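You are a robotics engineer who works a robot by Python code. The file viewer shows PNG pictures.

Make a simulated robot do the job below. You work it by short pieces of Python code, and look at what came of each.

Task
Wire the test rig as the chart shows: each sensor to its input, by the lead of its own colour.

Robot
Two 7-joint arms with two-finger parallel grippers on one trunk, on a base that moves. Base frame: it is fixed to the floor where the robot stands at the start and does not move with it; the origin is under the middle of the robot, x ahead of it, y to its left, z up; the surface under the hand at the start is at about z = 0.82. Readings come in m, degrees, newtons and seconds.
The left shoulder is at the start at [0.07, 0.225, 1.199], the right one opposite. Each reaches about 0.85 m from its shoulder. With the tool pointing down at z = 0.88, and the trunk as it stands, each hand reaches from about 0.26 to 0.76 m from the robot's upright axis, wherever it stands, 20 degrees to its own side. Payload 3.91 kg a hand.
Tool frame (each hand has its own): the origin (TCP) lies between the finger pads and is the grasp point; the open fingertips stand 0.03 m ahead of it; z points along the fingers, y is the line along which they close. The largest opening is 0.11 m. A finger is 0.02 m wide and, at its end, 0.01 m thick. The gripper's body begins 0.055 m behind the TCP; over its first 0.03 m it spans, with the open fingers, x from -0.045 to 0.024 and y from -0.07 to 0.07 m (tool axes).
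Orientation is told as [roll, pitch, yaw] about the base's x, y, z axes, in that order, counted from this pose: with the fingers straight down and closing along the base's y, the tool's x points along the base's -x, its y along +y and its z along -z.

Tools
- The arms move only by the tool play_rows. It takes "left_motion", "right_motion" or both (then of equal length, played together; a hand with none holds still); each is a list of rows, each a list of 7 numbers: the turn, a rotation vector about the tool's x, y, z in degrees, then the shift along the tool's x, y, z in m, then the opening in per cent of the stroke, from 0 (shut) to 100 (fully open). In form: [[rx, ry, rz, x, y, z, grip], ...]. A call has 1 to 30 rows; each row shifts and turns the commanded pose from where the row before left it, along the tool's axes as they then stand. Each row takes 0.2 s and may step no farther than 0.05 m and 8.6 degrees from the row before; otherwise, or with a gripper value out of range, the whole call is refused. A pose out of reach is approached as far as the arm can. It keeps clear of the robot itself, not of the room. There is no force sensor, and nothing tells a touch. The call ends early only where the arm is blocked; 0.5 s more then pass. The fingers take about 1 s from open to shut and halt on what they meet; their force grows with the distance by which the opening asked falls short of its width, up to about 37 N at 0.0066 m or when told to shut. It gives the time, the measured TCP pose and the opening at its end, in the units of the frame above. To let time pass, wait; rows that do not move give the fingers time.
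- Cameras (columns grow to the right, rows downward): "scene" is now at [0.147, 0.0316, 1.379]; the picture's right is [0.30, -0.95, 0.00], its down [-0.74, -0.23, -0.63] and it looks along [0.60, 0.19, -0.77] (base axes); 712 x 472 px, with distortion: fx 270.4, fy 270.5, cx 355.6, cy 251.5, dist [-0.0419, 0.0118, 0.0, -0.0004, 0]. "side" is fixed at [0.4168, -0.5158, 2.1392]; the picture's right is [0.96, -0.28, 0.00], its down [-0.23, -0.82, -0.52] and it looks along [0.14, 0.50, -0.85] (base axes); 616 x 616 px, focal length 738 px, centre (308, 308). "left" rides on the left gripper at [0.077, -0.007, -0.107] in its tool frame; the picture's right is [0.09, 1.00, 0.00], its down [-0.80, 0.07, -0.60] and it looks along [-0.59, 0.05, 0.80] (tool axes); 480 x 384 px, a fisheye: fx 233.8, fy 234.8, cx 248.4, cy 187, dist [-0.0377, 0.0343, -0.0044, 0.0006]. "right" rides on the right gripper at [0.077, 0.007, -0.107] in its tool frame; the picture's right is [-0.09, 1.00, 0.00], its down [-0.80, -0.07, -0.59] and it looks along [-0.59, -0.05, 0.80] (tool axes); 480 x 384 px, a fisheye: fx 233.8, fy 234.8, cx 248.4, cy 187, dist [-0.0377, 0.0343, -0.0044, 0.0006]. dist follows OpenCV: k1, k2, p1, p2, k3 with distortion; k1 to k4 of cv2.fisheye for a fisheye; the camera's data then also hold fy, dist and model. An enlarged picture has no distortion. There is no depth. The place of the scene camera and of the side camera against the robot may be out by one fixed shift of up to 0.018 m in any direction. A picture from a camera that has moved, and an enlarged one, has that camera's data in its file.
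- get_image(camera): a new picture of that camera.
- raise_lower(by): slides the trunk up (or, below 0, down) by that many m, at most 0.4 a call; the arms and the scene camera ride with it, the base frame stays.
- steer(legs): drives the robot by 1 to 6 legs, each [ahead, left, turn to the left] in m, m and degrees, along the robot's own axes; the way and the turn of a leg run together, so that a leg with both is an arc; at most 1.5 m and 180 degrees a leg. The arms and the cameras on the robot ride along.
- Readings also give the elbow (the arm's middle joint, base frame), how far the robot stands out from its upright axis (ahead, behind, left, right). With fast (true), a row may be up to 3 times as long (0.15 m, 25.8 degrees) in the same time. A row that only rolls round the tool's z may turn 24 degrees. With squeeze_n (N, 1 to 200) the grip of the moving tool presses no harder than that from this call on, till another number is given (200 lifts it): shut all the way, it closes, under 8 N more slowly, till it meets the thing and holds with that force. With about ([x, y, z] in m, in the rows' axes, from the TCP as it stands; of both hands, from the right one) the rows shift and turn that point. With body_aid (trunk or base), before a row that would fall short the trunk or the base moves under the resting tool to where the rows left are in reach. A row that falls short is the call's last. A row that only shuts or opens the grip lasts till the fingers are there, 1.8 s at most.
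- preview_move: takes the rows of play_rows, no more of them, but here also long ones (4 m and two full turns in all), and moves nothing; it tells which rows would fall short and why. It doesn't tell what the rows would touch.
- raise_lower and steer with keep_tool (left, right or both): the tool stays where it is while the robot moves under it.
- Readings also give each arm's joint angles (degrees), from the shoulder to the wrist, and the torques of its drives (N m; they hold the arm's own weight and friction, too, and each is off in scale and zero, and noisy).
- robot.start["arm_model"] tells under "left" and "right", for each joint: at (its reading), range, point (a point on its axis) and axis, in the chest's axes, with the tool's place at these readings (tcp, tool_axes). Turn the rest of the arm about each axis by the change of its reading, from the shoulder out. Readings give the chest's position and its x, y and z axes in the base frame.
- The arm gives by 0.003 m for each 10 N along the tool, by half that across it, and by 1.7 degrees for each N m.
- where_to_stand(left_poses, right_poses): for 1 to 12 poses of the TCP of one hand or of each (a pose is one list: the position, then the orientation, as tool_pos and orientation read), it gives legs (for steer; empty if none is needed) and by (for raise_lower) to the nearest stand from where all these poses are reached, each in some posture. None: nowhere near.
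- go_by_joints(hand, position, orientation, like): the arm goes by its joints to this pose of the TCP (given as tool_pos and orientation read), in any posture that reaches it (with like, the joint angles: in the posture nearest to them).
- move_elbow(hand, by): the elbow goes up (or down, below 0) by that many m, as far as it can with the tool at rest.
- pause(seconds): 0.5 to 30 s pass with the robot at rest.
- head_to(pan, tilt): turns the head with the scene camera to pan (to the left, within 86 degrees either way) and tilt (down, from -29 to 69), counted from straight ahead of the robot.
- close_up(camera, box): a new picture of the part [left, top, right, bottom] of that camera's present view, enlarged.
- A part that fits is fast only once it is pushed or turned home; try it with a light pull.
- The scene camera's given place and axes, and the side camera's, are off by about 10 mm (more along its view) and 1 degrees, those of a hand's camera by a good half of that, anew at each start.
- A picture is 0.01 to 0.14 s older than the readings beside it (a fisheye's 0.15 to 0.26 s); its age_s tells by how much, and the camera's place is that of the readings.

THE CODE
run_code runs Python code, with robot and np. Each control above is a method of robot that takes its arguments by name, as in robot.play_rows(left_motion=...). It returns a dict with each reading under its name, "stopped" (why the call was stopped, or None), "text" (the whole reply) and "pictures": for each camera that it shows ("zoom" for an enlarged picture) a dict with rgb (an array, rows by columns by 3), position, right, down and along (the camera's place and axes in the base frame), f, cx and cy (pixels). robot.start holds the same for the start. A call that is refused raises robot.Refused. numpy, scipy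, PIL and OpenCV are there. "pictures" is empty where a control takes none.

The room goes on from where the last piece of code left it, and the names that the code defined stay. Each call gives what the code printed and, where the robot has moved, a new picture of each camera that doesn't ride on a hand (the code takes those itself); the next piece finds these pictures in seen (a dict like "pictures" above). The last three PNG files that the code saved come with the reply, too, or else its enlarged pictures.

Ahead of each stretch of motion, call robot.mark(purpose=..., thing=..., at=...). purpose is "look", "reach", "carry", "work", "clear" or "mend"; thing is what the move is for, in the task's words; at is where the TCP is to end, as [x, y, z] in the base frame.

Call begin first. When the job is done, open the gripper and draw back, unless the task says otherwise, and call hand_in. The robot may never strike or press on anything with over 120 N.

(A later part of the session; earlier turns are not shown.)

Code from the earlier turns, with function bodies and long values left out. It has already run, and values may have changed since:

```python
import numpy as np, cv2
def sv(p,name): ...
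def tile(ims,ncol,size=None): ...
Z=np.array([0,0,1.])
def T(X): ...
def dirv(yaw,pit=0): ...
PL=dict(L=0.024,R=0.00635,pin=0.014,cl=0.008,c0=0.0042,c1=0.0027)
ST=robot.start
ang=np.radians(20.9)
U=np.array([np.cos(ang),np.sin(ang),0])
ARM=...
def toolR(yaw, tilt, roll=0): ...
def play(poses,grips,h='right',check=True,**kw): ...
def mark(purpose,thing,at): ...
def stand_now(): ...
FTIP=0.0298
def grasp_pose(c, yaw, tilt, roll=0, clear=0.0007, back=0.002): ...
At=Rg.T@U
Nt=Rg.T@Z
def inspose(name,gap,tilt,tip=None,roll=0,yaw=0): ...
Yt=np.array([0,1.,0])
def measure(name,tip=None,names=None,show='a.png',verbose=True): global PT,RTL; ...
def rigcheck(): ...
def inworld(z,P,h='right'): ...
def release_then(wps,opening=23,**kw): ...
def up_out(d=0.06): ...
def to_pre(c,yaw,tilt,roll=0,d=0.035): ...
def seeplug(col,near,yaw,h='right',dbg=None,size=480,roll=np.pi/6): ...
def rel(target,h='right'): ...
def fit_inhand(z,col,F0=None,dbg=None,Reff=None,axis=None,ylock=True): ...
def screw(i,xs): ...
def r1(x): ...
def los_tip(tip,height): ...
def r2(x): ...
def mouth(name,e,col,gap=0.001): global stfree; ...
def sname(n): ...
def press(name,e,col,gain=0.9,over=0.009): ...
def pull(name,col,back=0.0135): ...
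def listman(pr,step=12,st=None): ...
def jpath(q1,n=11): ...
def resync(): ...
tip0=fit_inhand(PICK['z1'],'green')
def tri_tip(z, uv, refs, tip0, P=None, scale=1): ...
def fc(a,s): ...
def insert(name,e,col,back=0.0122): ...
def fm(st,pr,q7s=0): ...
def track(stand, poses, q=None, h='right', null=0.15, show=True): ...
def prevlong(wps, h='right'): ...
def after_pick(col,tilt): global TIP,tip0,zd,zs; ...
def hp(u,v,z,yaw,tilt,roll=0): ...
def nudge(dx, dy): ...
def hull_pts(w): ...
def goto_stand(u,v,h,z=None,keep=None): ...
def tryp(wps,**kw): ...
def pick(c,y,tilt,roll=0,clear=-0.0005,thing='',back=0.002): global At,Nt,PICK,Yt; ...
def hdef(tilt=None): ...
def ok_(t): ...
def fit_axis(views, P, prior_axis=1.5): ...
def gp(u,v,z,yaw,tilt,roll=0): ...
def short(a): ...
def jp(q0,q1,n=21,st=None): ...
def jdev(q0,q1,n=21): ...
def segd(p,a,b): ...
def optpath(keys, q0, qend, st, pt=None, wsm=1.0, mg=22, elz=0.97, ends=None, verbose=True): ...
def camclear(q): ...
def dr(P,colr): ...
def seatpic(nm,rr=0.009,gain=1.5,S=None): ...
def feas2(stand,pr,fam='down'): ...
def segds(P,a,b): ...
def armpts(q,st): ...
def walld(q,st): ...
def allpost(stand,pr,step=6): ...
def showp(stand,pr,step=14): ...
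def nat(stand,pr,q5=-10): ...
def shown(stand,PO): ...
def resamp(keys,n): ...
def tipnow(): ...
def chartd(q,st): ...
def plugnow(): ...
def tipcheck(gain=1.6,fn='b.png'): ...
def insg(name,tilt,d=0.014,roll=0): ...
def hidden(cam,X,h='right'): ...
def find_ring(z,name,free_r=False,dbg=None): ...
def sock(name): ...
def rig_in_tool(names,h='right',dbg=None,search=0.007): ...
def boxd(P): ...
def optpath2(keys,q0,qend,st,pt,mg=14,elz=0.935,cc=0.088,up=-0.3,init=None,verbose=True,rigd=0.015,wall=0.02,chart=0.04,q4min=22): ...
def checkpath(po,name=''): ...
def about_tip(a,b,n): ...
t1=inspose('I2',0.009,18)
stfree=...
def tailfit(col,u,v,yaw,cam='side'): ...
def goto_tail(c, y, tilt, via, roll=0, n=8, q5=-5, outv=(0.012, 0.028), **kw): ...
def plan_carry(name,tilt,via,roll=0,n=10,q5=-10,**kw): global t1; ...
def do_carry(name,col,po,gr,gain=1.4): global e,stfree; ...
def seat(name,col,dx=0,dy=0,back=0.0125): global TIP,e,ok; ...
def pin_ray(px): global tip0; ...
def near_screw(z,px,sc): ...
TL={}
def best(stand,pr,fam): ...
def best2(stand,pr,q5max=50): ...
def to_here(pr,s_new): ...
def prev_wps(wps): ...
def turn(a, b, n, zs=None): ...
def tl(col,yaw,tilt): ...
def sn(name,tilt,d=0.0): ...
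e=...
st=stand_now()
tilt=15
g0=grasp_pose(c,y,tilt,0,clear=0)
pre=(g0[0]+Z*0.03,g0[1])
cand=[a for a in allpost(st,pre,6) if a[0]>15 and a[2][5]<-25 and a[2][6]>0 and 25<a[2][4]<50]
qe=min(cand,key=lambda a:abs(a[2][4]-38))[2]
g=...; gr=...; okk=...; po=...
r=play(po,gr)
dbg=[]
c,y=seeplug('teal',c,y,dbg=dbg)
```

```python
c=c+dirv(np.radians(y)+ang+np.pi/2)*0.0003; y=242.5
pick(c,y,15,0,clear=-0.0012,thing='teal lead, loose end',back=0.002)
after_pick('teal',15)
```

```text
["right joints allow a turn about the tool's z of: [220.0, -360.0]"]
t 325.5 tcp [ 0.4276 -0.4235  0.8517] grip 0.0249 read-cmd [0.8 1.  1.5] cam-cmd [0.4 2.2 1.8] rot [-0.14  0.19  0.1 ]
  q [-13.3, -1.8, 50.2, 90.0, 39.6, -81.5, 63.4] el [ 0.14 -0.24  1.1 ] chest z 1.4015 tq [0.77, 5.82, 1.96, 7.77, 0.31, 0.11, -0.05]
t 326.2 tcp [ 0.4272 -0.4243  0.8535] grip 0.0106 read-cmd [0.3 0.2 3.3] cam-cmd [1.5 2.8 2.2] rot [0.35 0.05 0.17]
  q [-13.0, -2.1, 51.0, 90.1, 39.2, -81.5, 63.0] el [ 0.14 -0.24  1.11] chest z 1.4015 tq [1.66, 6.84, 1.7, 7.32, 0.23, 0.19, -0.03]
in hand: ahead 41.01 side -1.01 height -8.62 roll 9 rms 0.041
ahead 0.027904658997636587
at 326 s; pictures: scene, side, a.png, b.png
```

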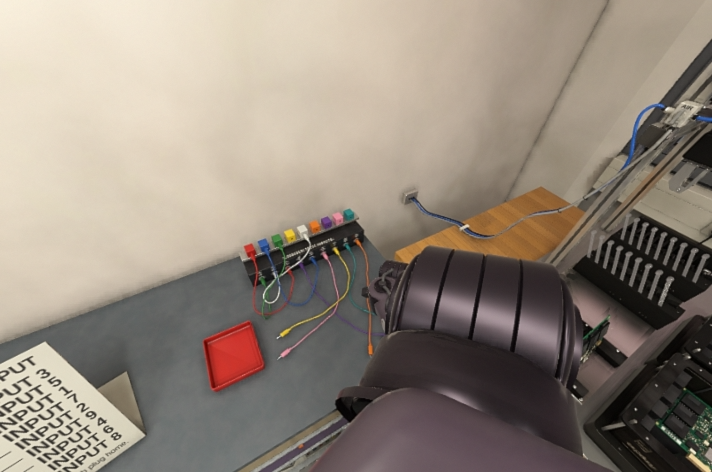

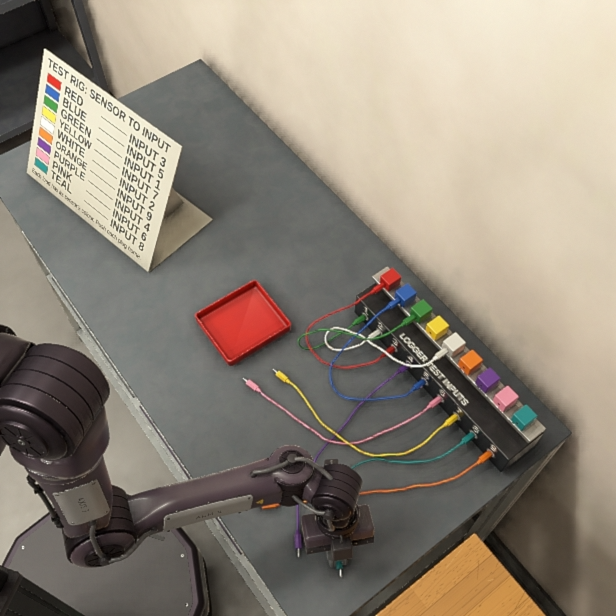

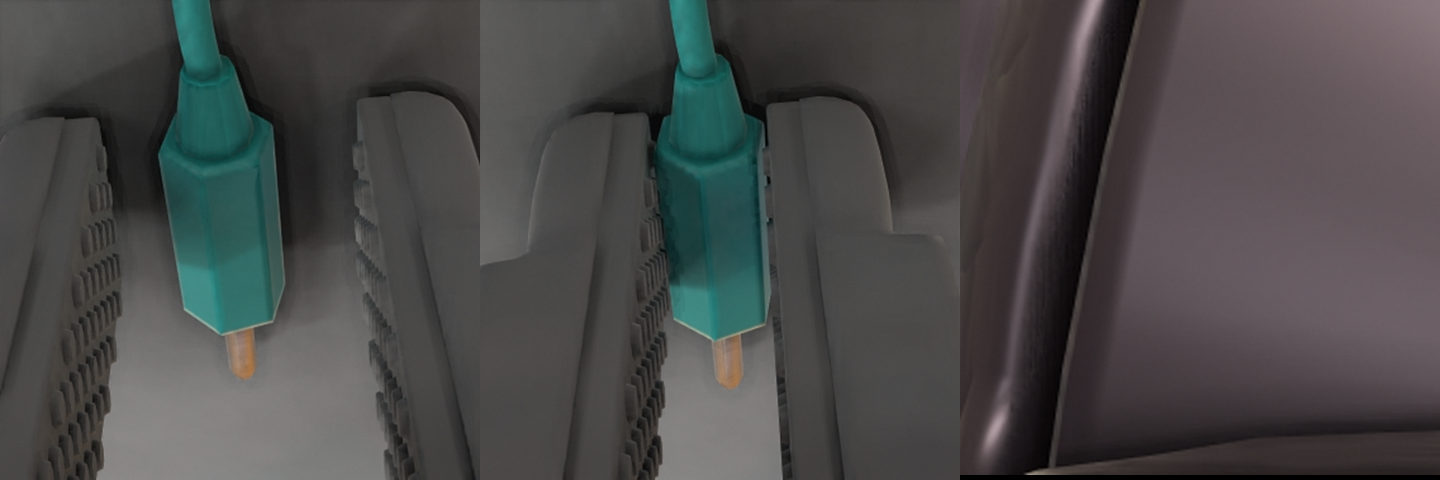

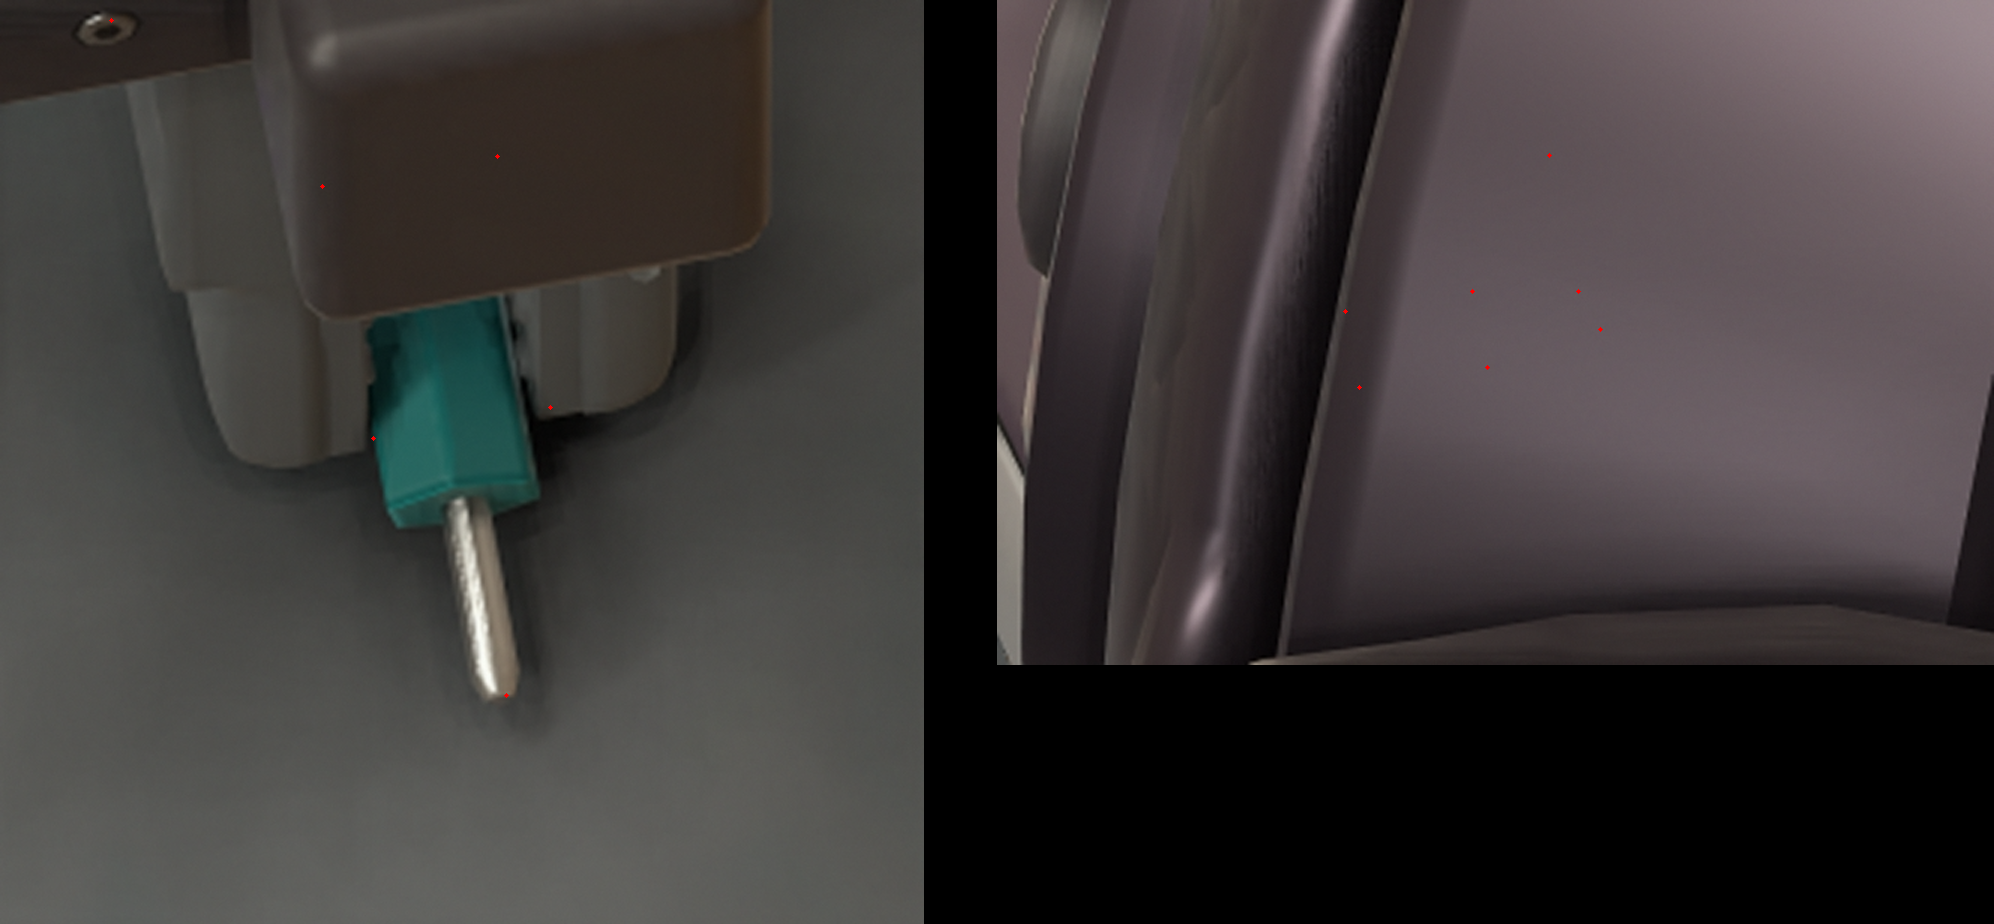

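```python
print('hdef',hdef())
pin_ray((249,383)); print(tip0)
TIP=los_tip(tip0,0.0034); d=TIP-[0,0,FTIP]; print('ahead,side,height',d@At,d@Yt,d@Nt)
po,gr,okk=plan_carry('S9',15,[np.array([0.44,-0.43,0.89]),np.array([0.53,-0.45,0.96]),np.array([0.66,-0.455,0.97])],n=10,cc=0.089,mg=20,q5=0)
print(len(po),okk,[T(p[0]).round(3) for p in po[:5]])
```

```text
hdef 0.0021878295192022668
was [248.1 373.6]
[-0.0285 -0.0004  0.0342]
ahead,side,height 0.028239311173913973 -0.00035904295043475185 0.0034000000000000193
[ 0.435 -0.431  0.875] [-16.  -3.  52. 101.  38. -87.  55.] plug [-0.31 -0.95 -0.05] fing [-0.04 -0.21 -0.98] elz 1.11 cam 0.108
[ 0.457 -0.434  0.903] [-15.  -3.  53. 104.  35. -88.  47.] plug [-0.13 -0.99 -0.05] fing [ 0.02 -0.21 -0.98] elz 1.11 cam 0.103
[ 0.486 -0.44   0.926] [-13.  -1.  54. 105.  32. -88.  39.] plug [ 0.05 -1.   -0.03] fing [ 0.09 -0.23 -0.97] elz 1.11 cam 0.099
[ 0.514 -0.447  0.948] [-10.   2.  56. 105.  29. -88.  30.] plug [ 0.22 -0.98  0.  ] fing [ 0.14 -0.23 -0.96] elz 1.10 cam 0.094
[ 0.547 -0.451  0.961] [ -7.   4.  57. 103.  26. -87.  22.] plug [ 0.38 -0.92  0.03] fing [ 0.19 -0.24 -0.95] elz 1.10 cam 0.091
[ 0.584 -0.452  0.964] [ -2.   8.  57.  98.  22. -86.  14.] plug [ 0.55 -0.83  0.06] fing [ 0.23 -0.23 -0.95] elz 1.11 cam 0.090
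[ 0.621 -0.453  0.967] [  3.  11.  58.  92.  18. -84.   5.] plug [ 0.69 -0.72  0.07] fing [ 0.25 -0.21 -0.94] elz 1.11 cam 0.089
[ 0.658 -0.455  0.97 ] [  8.  16.  58.  84.  14. -83.  -3.] plug [ 0.82 -0.57  0.06] fing [ 0.27 -0.17 -0.95] elz 1.12 cam 0.089
[ 0.693 -0.453  0.959] [ 14.  21.  59.  73.  10. -82. -13.] plug [ 0.92 -0.39  0.02] fing [ 0.25 -0.12 -0.96] elz 1.14 cam 0.091
[ 0.728 -0.451  0.946] [ 20.  27.  59.  59.   6. -78. -22.] plug [ 0.98 -0.2  -0.01] fing [ 0.24 -0.06 -0.97] elz 1.16 cam 0.097
OK
 rows 22 rig/tray gap [261 261 260 257 252 246 229 211 191 171 151 132 116  97  77  58  43  35  27  19  19  19] wall min 0.151 low 0.831
22 True [array([ 0.427, -0.425,  0.862]), array([ 0.431, -0.424,  0.879]), array([ 0.44 , -0.423,  0.903]), array([ 0.453, -0.425,  0.923]), array([ 0.469, -0.428,  0.939])]
at 326 s; pictures: scene, side
```

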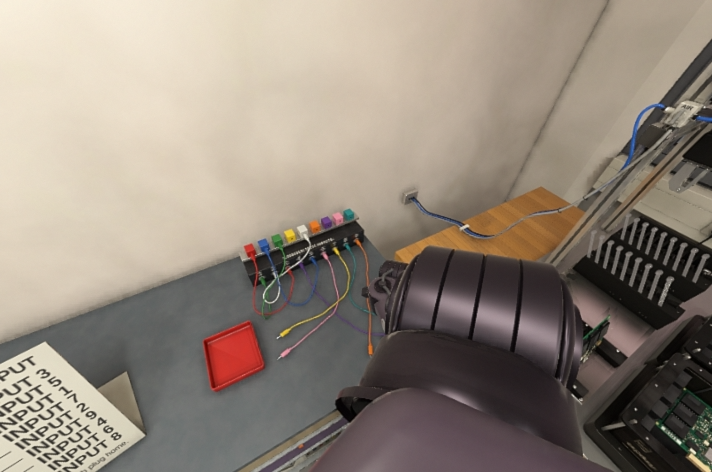

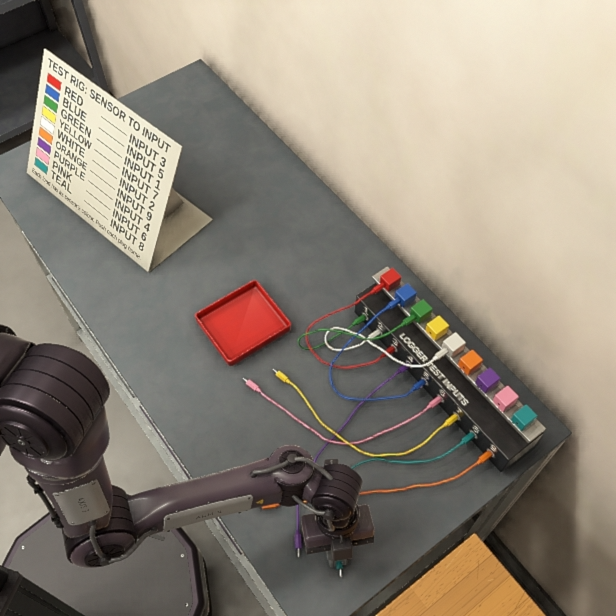

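```python
def carry2(name,col,po,gr,k=3,gain=1.4):
    global stfree,e
    mark('carry','%s lead to %s'%(col,sname(name)),t1[0])
    r=play(po[:k],gr[:k])
    if r['stopped'] or ST['right_grip_width']<0.009: print('STOP',r['stopped'],ST['right_grip_width']); return False
    r=play(po[k:],gr[k:]); print('camclear',camclear(np.radians(ST['right_joint angles'])))
    if r['stopped'] or ST['right_grip_width']<0.009: print('STOP',r['stopped'],ST['right_grip_width']); return False
    stfree=ST; e=measure(name); tipcheck(gain); return True
carry2('S9','teal',po,gr)
```

```text
["right joints allow a turn about the tool's z of: [160.0, -330.0]"]
t 327.2 tcp [ 0.441  -0.4217  0.9045] grip 0.0106 read-cmd [1.  1.7 1.3] cam-cmd [-1.4  3.3  1.1] rot [-0.16  0.11 -0.27]
  q [-15.6, -2.8, 51.8, 100.8, 36.0, -87.1, 55.9] el [ 0.13 -0.24  1.11] chest z 1.4014 tq [1.83, 5.86, 1.9, 7.88, 0.23, 0.22, -0.02]
["right joints allow a turn about the tool's z of: [320.0, -220.0]"]
t 332.2 tcp [ 0.7502 -0.4489  0.96  ] grip 0.0106 read-cmd [-1.4  1.2  2.2] cam-cmd [-2.6  2.4  0.5] rot [ 0.1  -0.03  0.01]
  q [22.8, 37.0, 56.4, 42.4, -19.7, -70.6, -9.4] el [ 0.37 -0.31  1.19] chest z 1.4022 tq [8.07, 14.09, 0.61, 8.06, -0.15, 0.28, 0.0]
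camclear 0.10224911477390147
seen ['R6', 'R7', 'R8', 'S4', 'S6', 'S7', 'S8', 'S9'] res mrad [0.14 0.28 0.1  0.26 0.04 0.08 0.05 0.37] dp [ 0.6  1.  -0.4] dr [ 0.02 -0.    0.04]
S9 tip-socket (in,left,up) mm [-10.36   2.81   1.02] axis yaw 0.01 pitch 0.12 seen-cmd [-1.42  2.77  0.94]
at 332 s; pictures: scene, side, a.png, b.png
```

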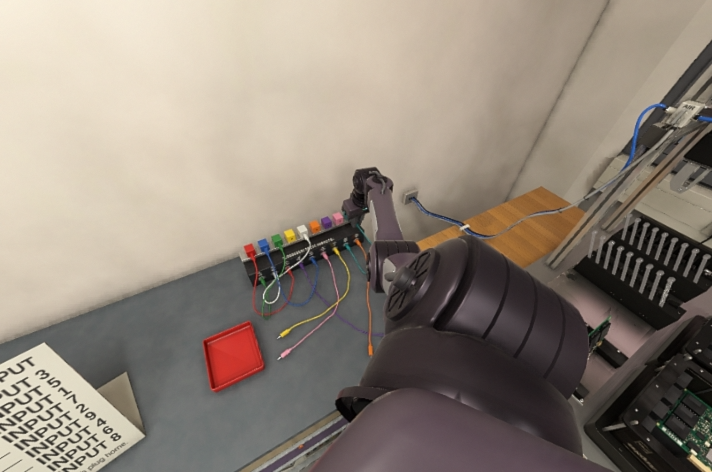

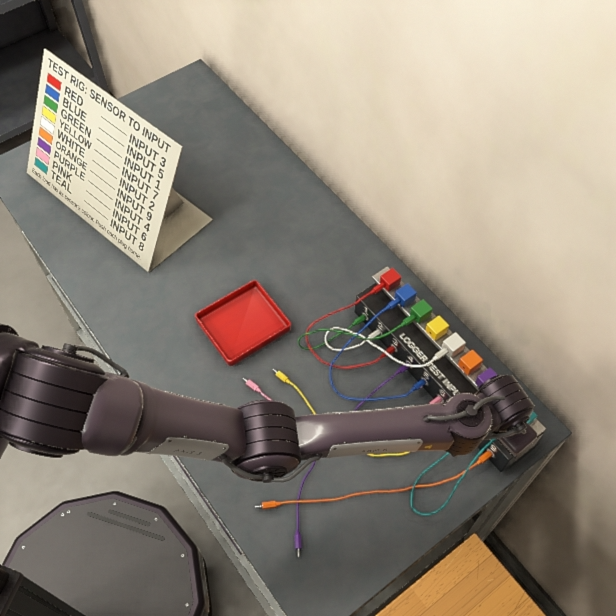

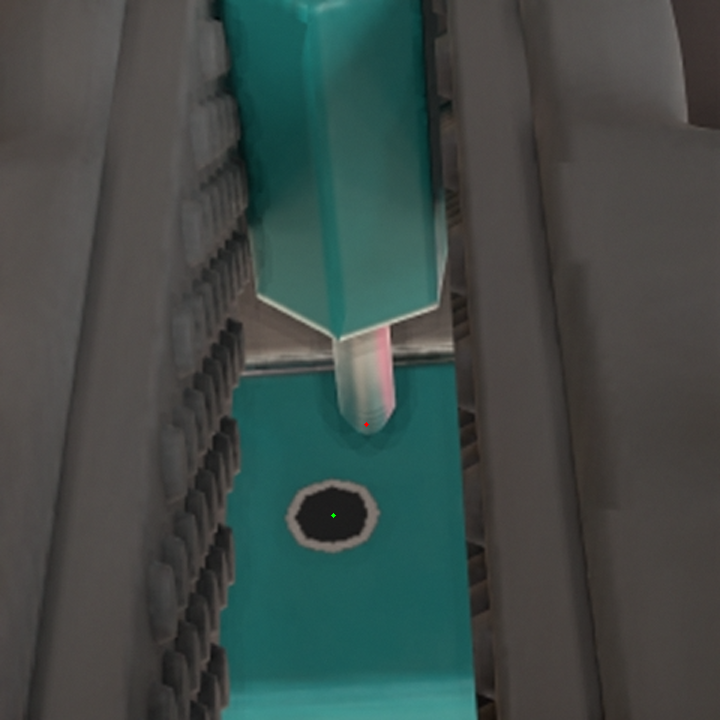

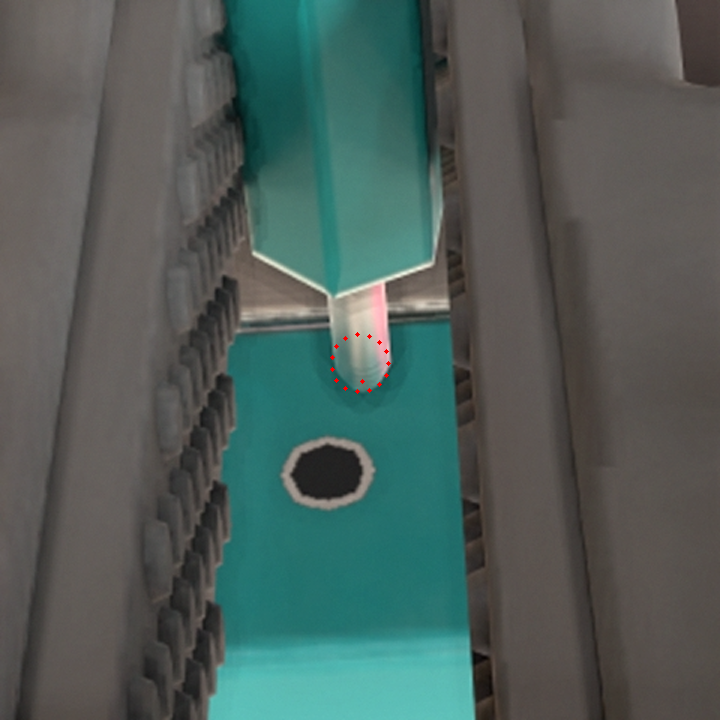

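```python
TIP=los_tip(tip0,0.0031)
seat('S9','teal',0,0,back=0.0127)
```

```text
S9 tip-socket (in,left,up) mm [-9.99  2.76  0.75] axis yaw 0.03 pitch 0.10 seen-cmd [-1.41  2.72  0.99]
["right joints allow a turn about the tool's z of: [260.0, -200.0]"]
t 333.3 tcp [ 0.761  -0.4509  0.9578] grip 0.0106 read-cmd [0.3 1.9 0.8] cam-cmd [-0.6  3.5  0.8] rot [ 0.17 -0.05  0.04]
  q [25.4, 39.7, 54.2, 36.8, -18.3, -68.3, -10.3] el [ 0.39 -0.31  1.21] chest z 1.4022 tq [9.08, 14.97, 0.22, 8.66, 0.07, 0.35, -0.01]
seen ['R3', 'R4', 'R5', 'R6', 'R7', 'R8', 'S4', 'S6', 'S7', 'S8'] res mrad [0.08 0.04 0.29 0.18 0.14 0.27 0.21 0.24 0.17 0.12] dp [-1.4 -0.2  0.4] dr [ 0.02 -0.01  0.07]
S9 tip-socket (in,left,up) mm [-1.13 -0.14  0.19] axis yaw 0.06 pitch 0.13 seen-cmd [-1.56  2.53  1.16]
["right joints allow a turn about the tool's z of: [250.0, -190.0]"]
t 334.6 tcp [ 0.7662 -0.45    0.9567] grip 0.0106 read-cmd [-1.6  2.6 -0.1] cam-cmd [-3.   2.1  1. ] rot [0.08 0.08 0.13]
  q [27.5, 41.5, 52.4, 32.7, -17.1, -66.8, -11.2] el [ 0.39 -0.31  1.21] chest z 1.4005 tq [9.79, 15.7, 0.67, 9.2, 0.12, 0.89, -0.03]
S9 tip-socket (in,left,up) mm [ 4.46 -0.27 -0.68] axis yaw 0.13 pitch -0.05 seen-cmd [-3.02  2.21  0.58]
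force [ 2.5 -0.8 -0.4]
["right joints allow a turn about the tool's z of: [220.0, -160.0]"]
t 336.0 tcp [ 0.7769 -0.4525  0.9572] grip 0.0106 read-cmd [-7.9  0.1  0.4] cam-cmd [-8.6  0.7  1.7] rot [-0.06  1.1  -0.07]
  q [36.7, 47.2, 45.3, 17.8, -11.8, -62.0, -15.4] el [ 0.42 -0.32  1.26] chest z 1.4018 tq [14.98, 13.98, 1.06, 12.83, -0.68, 3.88, 0.02]
S9 tip-socket (in,left,up) mm [14.95 -0.25 -0.58] axis yaw 0.04 pitch -1.12 seen-cmd [-9.04  2.34  1.35]
force [18.2  0.4 -3.3]
["right joints allow a turn about the tool's z of: [240.0, -190.0]"]
t 337.0 tcp [ 0.7752 -0.4523  0.9558] grip 0.0106 read-cmd [ 3.1  0.4 -1. ] cam-cmd [2.9 2.3 0.4] rot [-0.   -0.41  0.06]
  q [29.2, 42.7, 50.9, 30.0, -16.6, -65.1, -11.3] el [ 0.4  -0.31  1.23] chest z 1.4009 tq [7.13, 13.48, 1.15, 7.54, 0.03, -0.95, -0.08]
S9 tip-socket (in,left,up) mm [14.78 -0.25 -0.33] axis yaw 0.13 pitch 0.44 seen-cmd [2.78 2.3  0.62]
force [-6.3  1.4  1.3]
HOLDS
at 337 s; pictures: scene, side, a.png
```

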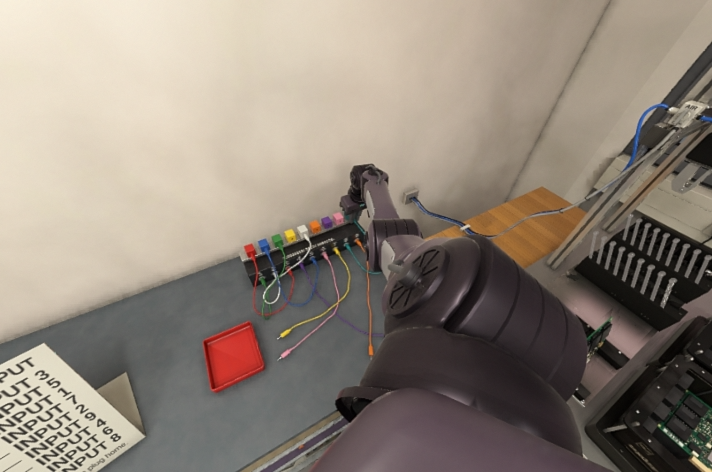

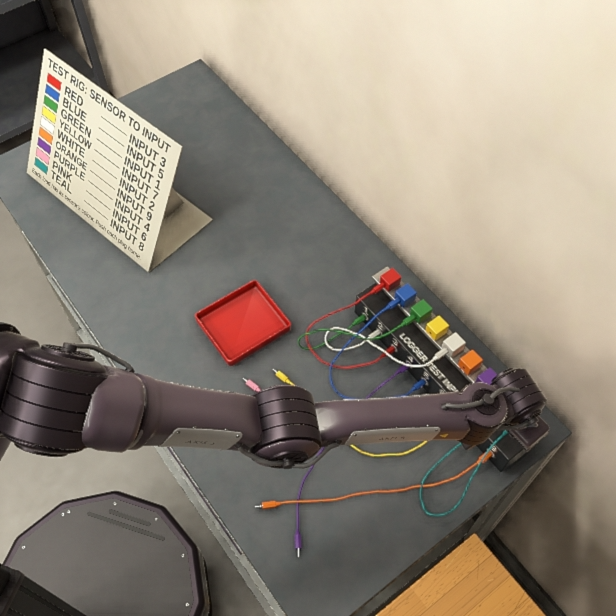

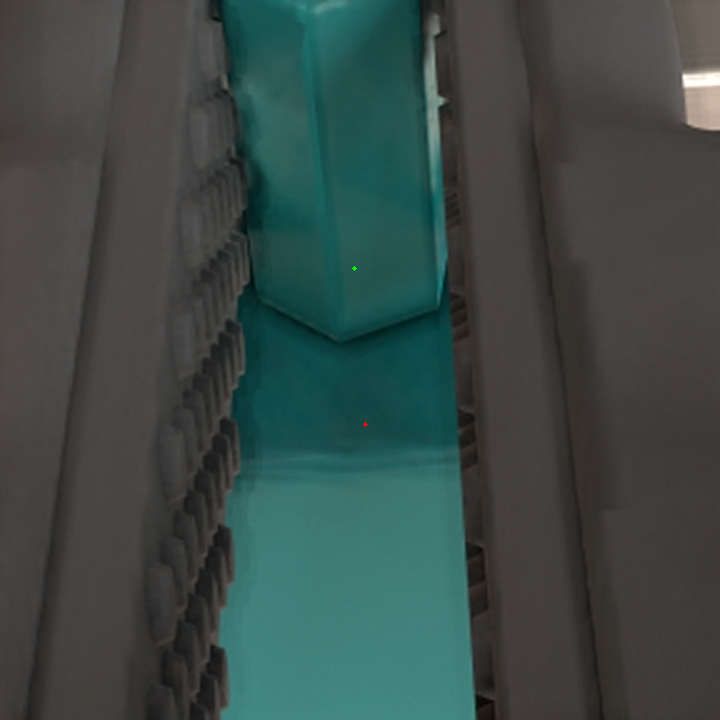

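```python
c,y=TL['orange']=tailfit('orange',0.383,-0.281,151)
st=stand_now(); tilt=15
g0=grasp_pose(c,y,tilt,0,clear=0); pre=(g0[0]+Z*0.03,g0[1])
for a in allpost(st,pre,8):
    if a[0]>8 and a[2][5]<-25 and a[2][1]<90: print(round(a[0]),a[2],a[3],round(camclear(np.radians(a[2])),3))
print(ARM['right']['lo'].round(2)*57.3,ARM['right']['hi']*57.3)
```

```text
orange side [ 0.3833 -0.2806  0.8263] yaw 150.9 fit 0.18
10 [ -18   -6   37  102   57 -105  149] [ 0.11 -0.23  1.11] 0.113
12 [ -16  -10   42  104   44 -103  157] [ 0.11 -0.21  1.11] 0.113
[ -65.895  -22.92  -147.261    1.719  -84.231 -115.173 -171.9  ] [170.0125 147.0108 147.0108 144.0106  84.0062 115.0085 172.0127]
at 337 s; pictures: 2254_zoom.png
```

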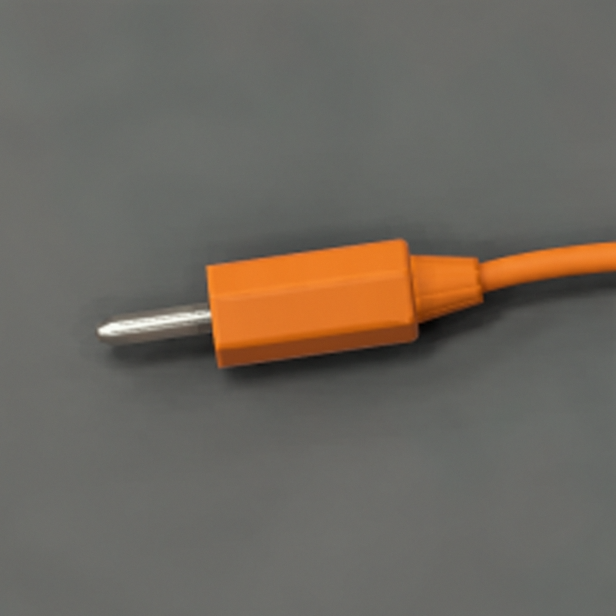

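```python
for tilt in (8,12,15):
  for hgt in (0.03,0):
    g0=grasp_pose(c,y,tilt,0,clear=0); pre=(g0[0]+Z*hgt,g0[1]); print('tilt',tilt,'h',hgt)
    for a in allpost(st,pre,8):
        if a[0]>0 and a[2][5]<-25 and a[2][1]<90: print('  ',round(a[0]),a[2],a[3],round(camclear(np.radians(a[2])),3))
for tilt in (8,10,12,15):
    R=toolR(0,tilt,0); tip=np.array([0,0,FTIP])+R.T@U*0.028+R.T@Z*0.004
    for nm in ('S4','S6','S7','S8'):
        a=nat(st,inspose(nm,-0.023,tilt,tip=tip),0); print(tilt,nm,None if a is None else (round(a[0]),a[2],round(a[5],3)))
```

```text
tilt 8 h 0.03
   0 [ -13  -23   57  111   -4  -93 -171] [ 0.08 -0.16  1.12] 0.113
   1 [  -5  -22   73  108  -50  -94 -139] [ 0.12 -0.14  1.12] 0.113
   2 [  -2  -21   77  106  -62  -96 -131] [ 0.13 -0.13  1.11] 0.113
   3 [   2  -20   81  104  -74  -98 -123] [ 0.15 -0.13  1.11] 0.113
   13 [-46  44  21 105 -71 -32 -43] [ 0.2  -0.46  1.24] 0.113
   16 [ 64  -6 124 105  68 -29  53] [ 0.39 -0.04  1.26] 0.113
   4 [ 50 -14 108 103  80 -41  61] [ 0.33 -0.03  1.21] 0.113
   7 [-18  -7  33 103  77 -98 133] [ 0.11 -0.23  1.11] 0.113
   12 [-17 -11  37 106  65 -96 141] [ 0.1  -0.21  1.11] 0.113
   9 [-17 -14  40 107  54 -95 149] [ 0.09 -0.2   1.12] 0.113
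   7 [-17 -16  43 109  42 -94 157] [ 0.09 -0.19  1.12] 0.113
   5 [-17 -18  46 110  31 -93 165] [ 0.08 -0.18  1.12] 0.113
tilt 8 h 0
   1 [ -13  -22   57  105   -4  -88 -171] [ 0.09 -0.16  1.12] 0.113
   2 [ -13  -21   59  105  -14  -88 -163] [ 0.09 -0.16  1.12] 0.113
   2 [ -12  -21   62  104  -24  -88 -155] [ 0.09 -0.16  1.12] 0.113
   3 [ -11  -20   64  104  -34  -88 -147] [ 0.1  -0.16  1.12] 0.113
   4 [ -10  -19   66  103  -44  -88 -139] [ 0.1  -0.16  1.11] 0.113
   5 [  -9  -18   68  101  -53  -88 -131] [ 0.11 -0.17  1.11] 0.113
   7 [  -9  -16   69  100  -63  -88 -123] [ 0.12 -0.17  1.11] 0.113
   8 [  -8  -15   70   98  -71  -88 -115] [ 0.12 -0.18  1.11] 0.113
   4 [  -8  -13   70   96  -80  -88 -107] [ 0.13 -0.19  1.11] 0.113
   6 [-36  25  29  97 -78 -47 -59] [ 0.15 -0.4   1.17] 0.113
   15 [-41  38  20  99 -69 -37 -51] [ 0.18 -0.44  1.21] 0.113
   21 [-45  50  11 100 -60 -28 -43] [ 0.23 -0.47  1.25] 0.113
   14 [ 67  -1 133 101  58 -26  53] [ 0.41 -0.06  1.27] 0.113
   14 [ 57  -9 121  99  67 -34  61] [ 0.37 -0.04  1.23] 0.113
   8 [ 45 -15 107  97  75 -44  69] [ 0.32 -0.04  1.19] 0.113
   1 [ 31 -19  90  96  83 -55  77] [ 0.27 -0.06  1.15] 0.113
   2 [ -7 -13  45  96  82 -88 117] [ 0.14 -0.17  1.11] 0.113
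   9 [ -8 -14  45  98  74 -88 125] [ 0.13 -0.17  1.11] 0.113
   8 [-10 -15  45  99  65 -88 133] [ 0.12 -0.17  1.11] 0.113
   6 [-11 -17  46 101  56 -88 141] [ 0.11 -0.17  1.11] 0.113
   5 [-12 -18  47 102  47 -88 149] [ 0.1  -0.17  1.11] 0.113
   4 [-13 -19  48 103  37 -88 157] [ 0.1  -0.17  1.12] 0.113
   3 [-13 -20  50 104  27 -88 165] [ 0.09 -0.16  1.12] 0.113
tilt 12 h 0.03
   1 [ -11  -21   59  108   -5  -97 -171] [ 0.1  -0.16  1.12] 0.113
   1 [  -8  -22   64  108  -18  -97 -163] [ 0.11 -0.15  1.12] 0.113
   1 [  -5  -22   68  107  -30  -98 -155] [ 0.12 -0.14  1.12] 0.113
   1 [  -2  -22   73  106  -42  -99 -147] [ 0.13 -0.13  1.11] 0.113
   2 [   1  -21   78  105  -55 -100 -139] [ 0.14 -0.13  1.11] 0.113
   3 [   6  -20   84  103  -67 -103 -131] [ 0.16 -0.12  1.11] 0.113
   2 [  12  -18   92  100  -82 -107 -123] [ 0.19 -0.11  1.12] 0.113
   8 [-42  44  22 101 -76 -29 -43] [ 0.21 -0.45  1.23] 0.113
   10 [ 61  -5 121 101  74 -27  53] [ 0.39 -0.05  1.25] 0.113
   0 [ -20    2   28   99   84 -108  133] [ 0.13 -0.27  1.11] 0.113
   12 [ -18   -5   34  102   69 -103  141] [ 0.11 -0.24  1.11] 0.113
   14 [ -18   -9   38  104   56 -101  149] [ 0.11 -0.22  1.11] 0.113
   11 [-17 -12  42 106  44 -99 157] [ 0.1  -0.2   1.11] 0.113
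   7 [-16 -15  46 107  31 -98 165] [ 0.1  -0.19  1.11] 0.113
tilt 12 h 0
   1 [ -11  -20   59  103   -5  -93 -171] [ 0.1  -0.16  1.12] 0.113
   3 [  -9  -20   62  102  -16  -93 -163] [ 0.11 -0.16  1.12] 0.113
   3 [  -8  -20   65  102  -27  -93 -155] [ 0.11 -0.16  1.11] 0.113
   4 [  -7  -19   68  101  -38  -93 -147] [ 0.12 -0.15  1.11] 0.113
   5 [  -5  -18   71   99  -48  -94 -139] [ 0.13 -0.15  1.11] 0.113
   6 [  -3  -17   74   98  -59  -95 -131] [ 0.14 -0.16  1.11] 0.113
   7 [  -1  -16   77   96  -69  -96 -123] [ 0.15 -0.16  1.11] 0.113
   4 [   1  -14   80   93  -80  -97 -115] [ 0.16 -0.16  1.11] 0.113
   9 [-37  37  21  94 -75 -35 -51] [ 0.19 -0.43  1.2 ] 0.113
   10 [ 53  -8 116  95  74 -33  61] [ 0.37 -0.05  1.22] 0.113
   3 [-12  -6  38  93  81 -97 125] [ 0.14 -0.22  1.1 ] 0.113
   14 [-12  -9  40  96  70 -96 133] [ 0.13 -0.2   1.11] 0.113
   12 [-12 -11  42  98  60 -95 141] [ 0.12 -0.2   1.11] 0.113
   10 [-12 -13  45  99  49 -94 149] [ 0.11 -0.19  1.11] 0.113
   8 [-13 -15  47 101  39 -93 157] [ 0.11 -0.18  1.11] 0.113
   6 [-12 -17  50 102  28 -93 165] [ 0.1  -0.18  1.11] 0.113
tilt 15 h 0.03
   1 [  -9  -19   60  106   -6 -100 -171] [ 0.11 -0.16  1.11] 0.113
   3 [  -6  -20   65  106  -19 -101 -163] [ 0.12 -0.15  1.11] 0.113
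   3 [  -3  -20   71  105  -31 -102 -155] [ 0.13 -0.14  1.11] 0.113
   3 [   1  -20   76  104  -44 -103 -147] [ 0.15 -0.13  1.11] 0.113
   4 [   5  -19   82  102  -57 -105 -139] [ 0.16 -0.12  1.11] 0.113
   5 [  10  -18   89  100  -71 -108 -131] [ 0.19 -0.11  1.11] 0.113
   5 [-40  45  21  98 -79 -26 -43] [ 0.21 -0.45  1.23] 0.113
   6 [ 60  -4 119  98  78 -26  53] [ 0.39 -0.06  1.24] 0.113
   7 [ -19   -1   32  100   71 -108  141] [ 0.12 -0.26  1.11] 0.113
   10 [ -18   -6   37  102   57 -105  149] [ 0.11 -0.23  1.11] 0.113
   12 [ -16  -10   42  104   44 -103  157] [ 0.11 -0.21  1.11] 0.113
   7 [ -15  -13   46  105   32 -102  165] [ 0.1  -0.2   1.11] 0.113
tilt 15 h 0
   1 [  -9  -18   60  101   -6  -96 -171] [ 0.11 -0.16  1.11] 0.113
   5 [  -7  -18   64  100  -17  -96 -163] [ 0.12 -0.16  1.11] 0.113
   5 [  -5  -18   67  100  -28  -96 -155] [ 0.13 -0.15  1.11] 0.113
   5 [  -3  -18   71   98  -40  -97 -147] [ 0.14 -0.15  1.11] 0.113
   6 [  -1  -17   75   97  -51  -98 -139] [ 0.15 -0.15  1.11] 0.113
   7 [   1  -16   78   95  -62  -99 -131] [ 0.16 -0.15  1.11] 0.113
   9 [   4  -14   82   93  -73 -101 -123] [ 0.17 -0.15  1.11] 0.113
   5 [-35  38  21  91 -79 -33 -51] [ 0.2  -0.43  1.2 ] 0.113
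   5 [ 51  -6 114  91  79 -33  61] [ 0.36 -0.06  1.21] 0.113
   11 [ -13   -5   37   93   73 -101  133] [ 0.14 -0.23  1.1 ] 0.113
   15 [-13  -8  40  95  62 -99 141] [ 0.13 -0.21  1.11] 0.113
   13 [-12 -10  43  97  51 -98 149] [ 0.12 -0.2   1.11] 0.113
   10 [-12 -13  46  98  40 -97 157] [ 0.12 -0.19  1.11] 0.113
   7 [-12 -15  49 100  28 -96 165] [ 0.11 -0.18  1.11] 0.113
8 S4 (31, array([ 36,  24,  30,  43,   1, -78,  -3]), np.float64(0.095))
8 S6 (26, array([ 36,  31,  37,  38,  -1, -76, -11]), np.float64(0.097))
8 S7 (19, array([ 37,  36,  40,  31,  -1, -73, -15]), np.float64(0.101))
8 S8 (4, array([ 44,  43,  40,  16,   2, -67, -23]), np.float64(0.106))
10 S4 (35, array([ 34,  23,  31,  47,   1, -77,  -3]), np.float64(0.096))
10 S6 (30, array([ 33,  29,  39,  42,  -1, -75, -11]), np.float64(0.098))
10 S7 (24, array([ 35,  33,  43,  36,   2, -73, -19]), np.float64(0.101))
10 S8 (13, array([ 39,  40,  44,  25,   2, -69, -23]), np.float64(0.105))
12 S4 (38, array([ 32,  22,  32,  50,   1, -76,  -3]), np.float64(0.097))
12 S6 (33, array([ 32,  27,  41,  45,   2, -74, -15]), np.float64(0.1))
12 S7 (28, array([ 33,  32,  44,  40,   2, -73, -19]), np.float64(0.101))
12 S8 (19, array([ 35,  38,  47,  31,   1, -69, -23]), np.float64(0.105))
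15 S4 (41, array([ 29,  20,  33,  54,   1, -74,  -3]), np.float64(0.099))
15 S6 (38, array([ 29,  25,  43,  50,   2, -73, -15]), np.float64(0.101))
15 S7 (33, array([ 30,  29,  47,  45,   0, -71, -19]), np.float64(0.103))
15 S8 (25, array([ 32,  35,  50,  37,   0, -69, -23]), np.float64(0.105))
at 337 s; pictures: none, as the robot has not moved
```

```python
via=[np.array([0.68,-0.42,0.985]),np.array([0.55,-0.36,0.96]),np.array([0.43,-0.30,0.90])]
g,out,po,gr,okk=goto_tail(c,y,15,via,n=8,qe=np.array([5,-19,82,102,-57,-105,-139]),mg=14,cc=0.089)
print(len(po),okk)
```

```text
[ 0.725 -0.436  0.97 ] [ 21.  34.  56.  55. -23. -88. -29.] plug [ 0.9   0.4  -0.17] fing [ 0.11 -0.02 -0.99] elz 1.18 cam 0.089
[ 0.678 -0.419  0.984] [ 16.  25.  61.  73. -27. -97. -45.] plug [ 0.72  0.66 -0.23] fing [ 0.09 -0.05 -0.99] elz 1.15 cam 0.089
[ 0.631 -0.398  0.976] [  12.   15.   64.   86.  -31. -100.  -60.] plug [ 0.51  0.82 -0.26] fing [ 0.09 -0.06 -0.99] elz 1.12 cam 0.097
[ 0.585 -0.376  0.967] [   9.    6.   67.   97.  -34. -101.  -73.] plug [ 0.29  0.91 -0.28] fing [ 0.09 -0.05 -0.99] elz 1.11 cam 0.104
[ 0.54  -0.355  0.955] [   6.   -3.   69.  105.  -38. -102.  -86.] plug [ 0.04  0.95 -0.31] fing [ 0.07 -0.05 -1.  ] elz 1.10 cam 0.110
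[ 0.498 -0.334  0.934] [   3.   -9.   70.  108.  -43. -102.  -99.] plug [-0.27  0.91 -0.31] fing [ 0.02 -0.05 -1.  ] elz 1.10 cam 0.113
[ 0.456 -0.313  0.913] [   1.  -14.   70.  110.  -49. -103. -112.] plug [-0.58  0.77 -0.26] fing [-0.07 -0.05 -1.  ] elz 1.11 cam 0.113
[ 0.416 -0.294  0.887] [   1.  -18.   73.  108.  -54. -105. -126.] plug [-0.79  0.6  -0.13] fing [-0.16  0.   -0.99] elz 1.11 cam 0.113
(row 21: the arm would meet the robot's body; shor@[ 0.41 -0.29  0.91]
 rows 25 rig/tray gap [  3  16  25  36  47  62  78  95 113 133 148 165 183 202 216 230 239 244 252 261 258 249 245 243 242] wall min 0.135 low 0.850
25 False
at 337 s; pictures: scene, side
```

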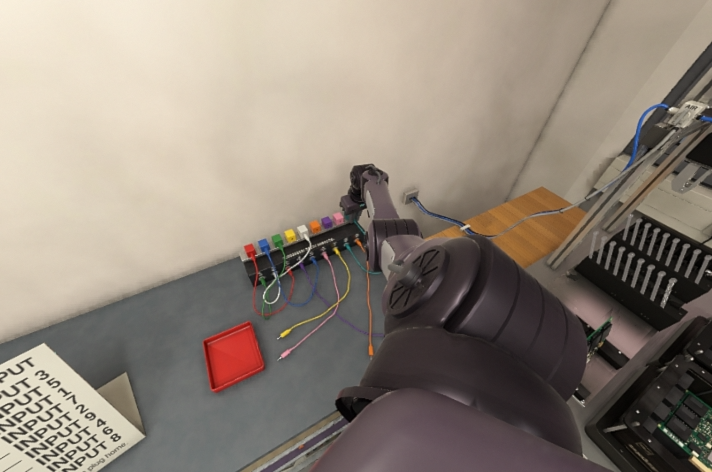

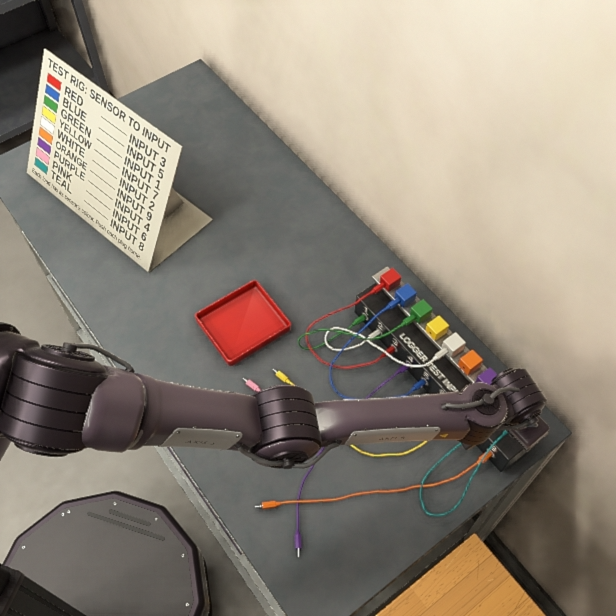

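```python
print(stand_now())
for tl,qe,via in [(15,[5,-19,82,102,-57,-105,-139],[np.array([0.68,-0.43,0.985]),np.array([0.55,-0.40,0.93]),np.array([0.43,-0.33,0.875])]),
                  (18,[10,-17,89,98,-68,-108,-135],[np.array([0.68,-0.43,0.985]),np.array([0.55,-0.40,0.93]),np.array([0.43,-0.33,0.875])]),
                  (15,[-18,-6,37,102,57,-105,149],[np.array([0.68,-0.42,0.985]),np.array([0.55,-0.36,0.96]),np.array([0.43,-0.30,0.90])])]:
    g,out,po,gr,okk=goto_tail(c,y,tl,via,n=8,qe=np.array(qe),mg=14,cc=0.089)
    print(len(po),okk)
```

```text
(np.float64(0.00048175002573153813), np.float64(-0.06012801274707744), np.float64(35.5), np.float64(1.4009))
[ 0.723 -0.441  0.971] [ 22.  35.  56.  53. -24. -89. -31.] plug [ 0.88  0.44 -0.19] fing [ 0.09 -0.01 -1.  ] elz 1.19 cam 0.089
[ 0.674 -0.429  0.982] [ 17.  27.  61.  69. -30. -98. -48.] plug [ 0.66  0.7  -0.27] fing [ 0.04 -0.04 -1.  ] elz 1.16 cam 0.089
[ 0.627 -0.418  0.963] [  13.   19.   66.   79.  -34. -101.  -62.] plug [ 0.43  0.85 -0.29] fing [ 0.02 -0.05 -1.  ] elz 1.13 cam 0.098
[ 0.58  -0.407  0.943] [   9.   11.   70.   87.  -38. -101.  -76.] plug [ 0.19  0.93 -0.3 ] fing [ 0.01 -0.05 -1.  ] elz 1.11 cam 0.106
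[ 0.535 -0.391  0.923] [   6.    4.   72.   94.  -42. -101.  -89.] plug [-0.07  0.95 -0.3 ] fing [-0.02 -0.05 -1.  ] elz 1.10 cam 0.111
[ 0.493 -0.367  0.904] [   4.   -3.   74.   99.  -47. -101. -102.] plug [-0.34  0.9  -0.27] fing [-0.06 -0.03 -1.  ] elz 1.10 cam 0.113
[ 0.451 -0.342  0.884] [   2.  -10.   76.  101.  -51. -102. -114.] plug [-0.58  0.79 -0.2 ] fing [-0.11 -0.   -0.99] elz 1.10 cam 0.113
[ 0.413 -0.311  0.87 ] [   3.  -15.   77.  103.  -55. -104. -127.] plug [-0.77  0.63 -0.1 ] fing [-0.18  0.04 -0.98] elz 1.11 cam 0.113
(row 21: the arm would meet the robot's body; shor@[ 0.41 -0.3   0.89]
 rows 25 rig/tray gap [  3  16  25  34  44  56  71  87 103 120 130 145 162 181 199 206 215 226 239 253 266 258 249 245 242] wall min 0.135 low 0.850
25 False
[ 0.723 -0.441  0.971] [ 22.  36.  57.  52. -26. -88. -30.] plug [ 0.87  0.45 -0.18] fing [ 0.09 -0.01 -1.  ] elz 1.19 cam 0.089
[ 0.674 -0.429  0.982] [ 17.  27.  62.  68. -33. -98. -47.] plug [ 0.63  0.73 -0.26] fing [ 0.04 -0.04 -1.  ] elz 1.16 cam 0.089
[ 0.627 -0.418  0.963] [  13.   19.   67.   79.  -39. -101.  -62.] plug [ 0.39  0.88 -0.29] fing [ 0.03 -0.05 -1.  ] elz 1.13 cam 0.097
[ 0.58  -0.407  0.943] [  10.   11.   72.   87.  -45. -101.  -75.] plug [ 0.14  0.94 -0.3 ] fing [ 0.02 -0.05 -1.  ] elz 1.12 cam 0.105
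[ 0.535 -0.391  0.923] [   8.    4.   75.   93.  -50. -101.  -87.] plug [-0.11  0.95 -0.3 ] fing [-0.   -0.04 -1.  ] elz 1.11 cam 0.110
[ 0.493 -0.367  0.904] [   7.   -4.   78.   98.  -56. -101.  -99.] plug [-0.36  0.89 -0.26] fing [-0.03 -0.02 -1.  ] elz 1.10 cam 0.113
[ 0.451 -0.342  0.885] [   6.  -10.   81.  101.  -61. -102. -111.] plug [-0.58  0.79 -0.2 ] fing [-0.08  0.02 -1.  ] elz 1.10 cam 0.113
[ 0.413 -0.311  0.87 ] [   7.  -15.   84.  102.  -65. -105. -123.] plug [-0.77  0.63 -0.1 ] fing [-0.15  0.06 -0.99] elz 1.11 cam 0.113
(row 21: the arm would meet the robot's body; shor@[ 0.41 -0.3   0.89]
 rows 25 rig/tray gap [  3  16  24  34  44  55  69  84  98 115 126 140 156 175 194 206 216 228 242 257 269 259 251 246 243] wall min 0.135 low 0.850
25 False
[ 0.726 -0.437  0.97 ] [ 18.  32.  50.  60. -10. -87.  15.] plug [ 0.89 -0.44 -0.1 ] fing [ 0.12 -0.12 -0.99] elz 1.17 cam 0.088
[ 0.678 -0.419  0.985] [ 10.  25.  49.  77.  -3. -95.  36.] plug [ 0.62 -0.78 -0.07] fing [ 0.09 -0.17 -0.98] elz 1.14 cam 0.091
[ 0.631 -0.398  0.976] [  3.  18.  48.  89.   6. -98.  54.] plug [ 0.28 -0.96 -0.07] fing [ 0.07 -0.17 -0.98] elz 1.12 cam 0.101
[ 0.585 -0.376  0.967] [  -3.   12.   46.   98.   15. -100.   71.] plug [-0.09 -0.99 -0.12] fing [ 0.06 -0.15 -0.99] elz 1.11 cam 0.108
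[ 0.54  -0.355  0.955] [  -9.    6.   45.  105.   23. -101.   87.] plug [-0.45 -0.87 -0.18] fing [ 0.04 -0.11 -0.99] elz 1.11 cam 0.113
[ 0.498 -0.334  0.934] [ -13.    1.   43.  109.   32. -101.  103.] plug [-0.74 -0.63 -0.23] fing [ 0.01 -0.06 -1.  ] elz 1.11 cam 0.113
[ 0.456 -0.313  0.913] [ -16.   -4.   40.  111.   41. -101.  118.] plug [-0.93 -0.29 -0.22] fing [-0.04 -0.   -1.  ] elz 1.11 cam 0.113
[ 0.415 -0.294  0.888] [ -18.   -6.   38.  110.   49. -103.  134.] plug [-0.98  0.11 -0.14] fing [-0.12  0.06 -0.99] elz 1.11 cam 0.113
OK
 rows 32 rig/tray gap [  3  16  24  34  45  57  70  84  97 110 124 136 147 157 168 180 192 204 216 229 242 247 250 253 254 256 258 256 252 247 244 242] wall min 0.135 low 0.850
32 True
at 337 s; pictures: scene, side
```

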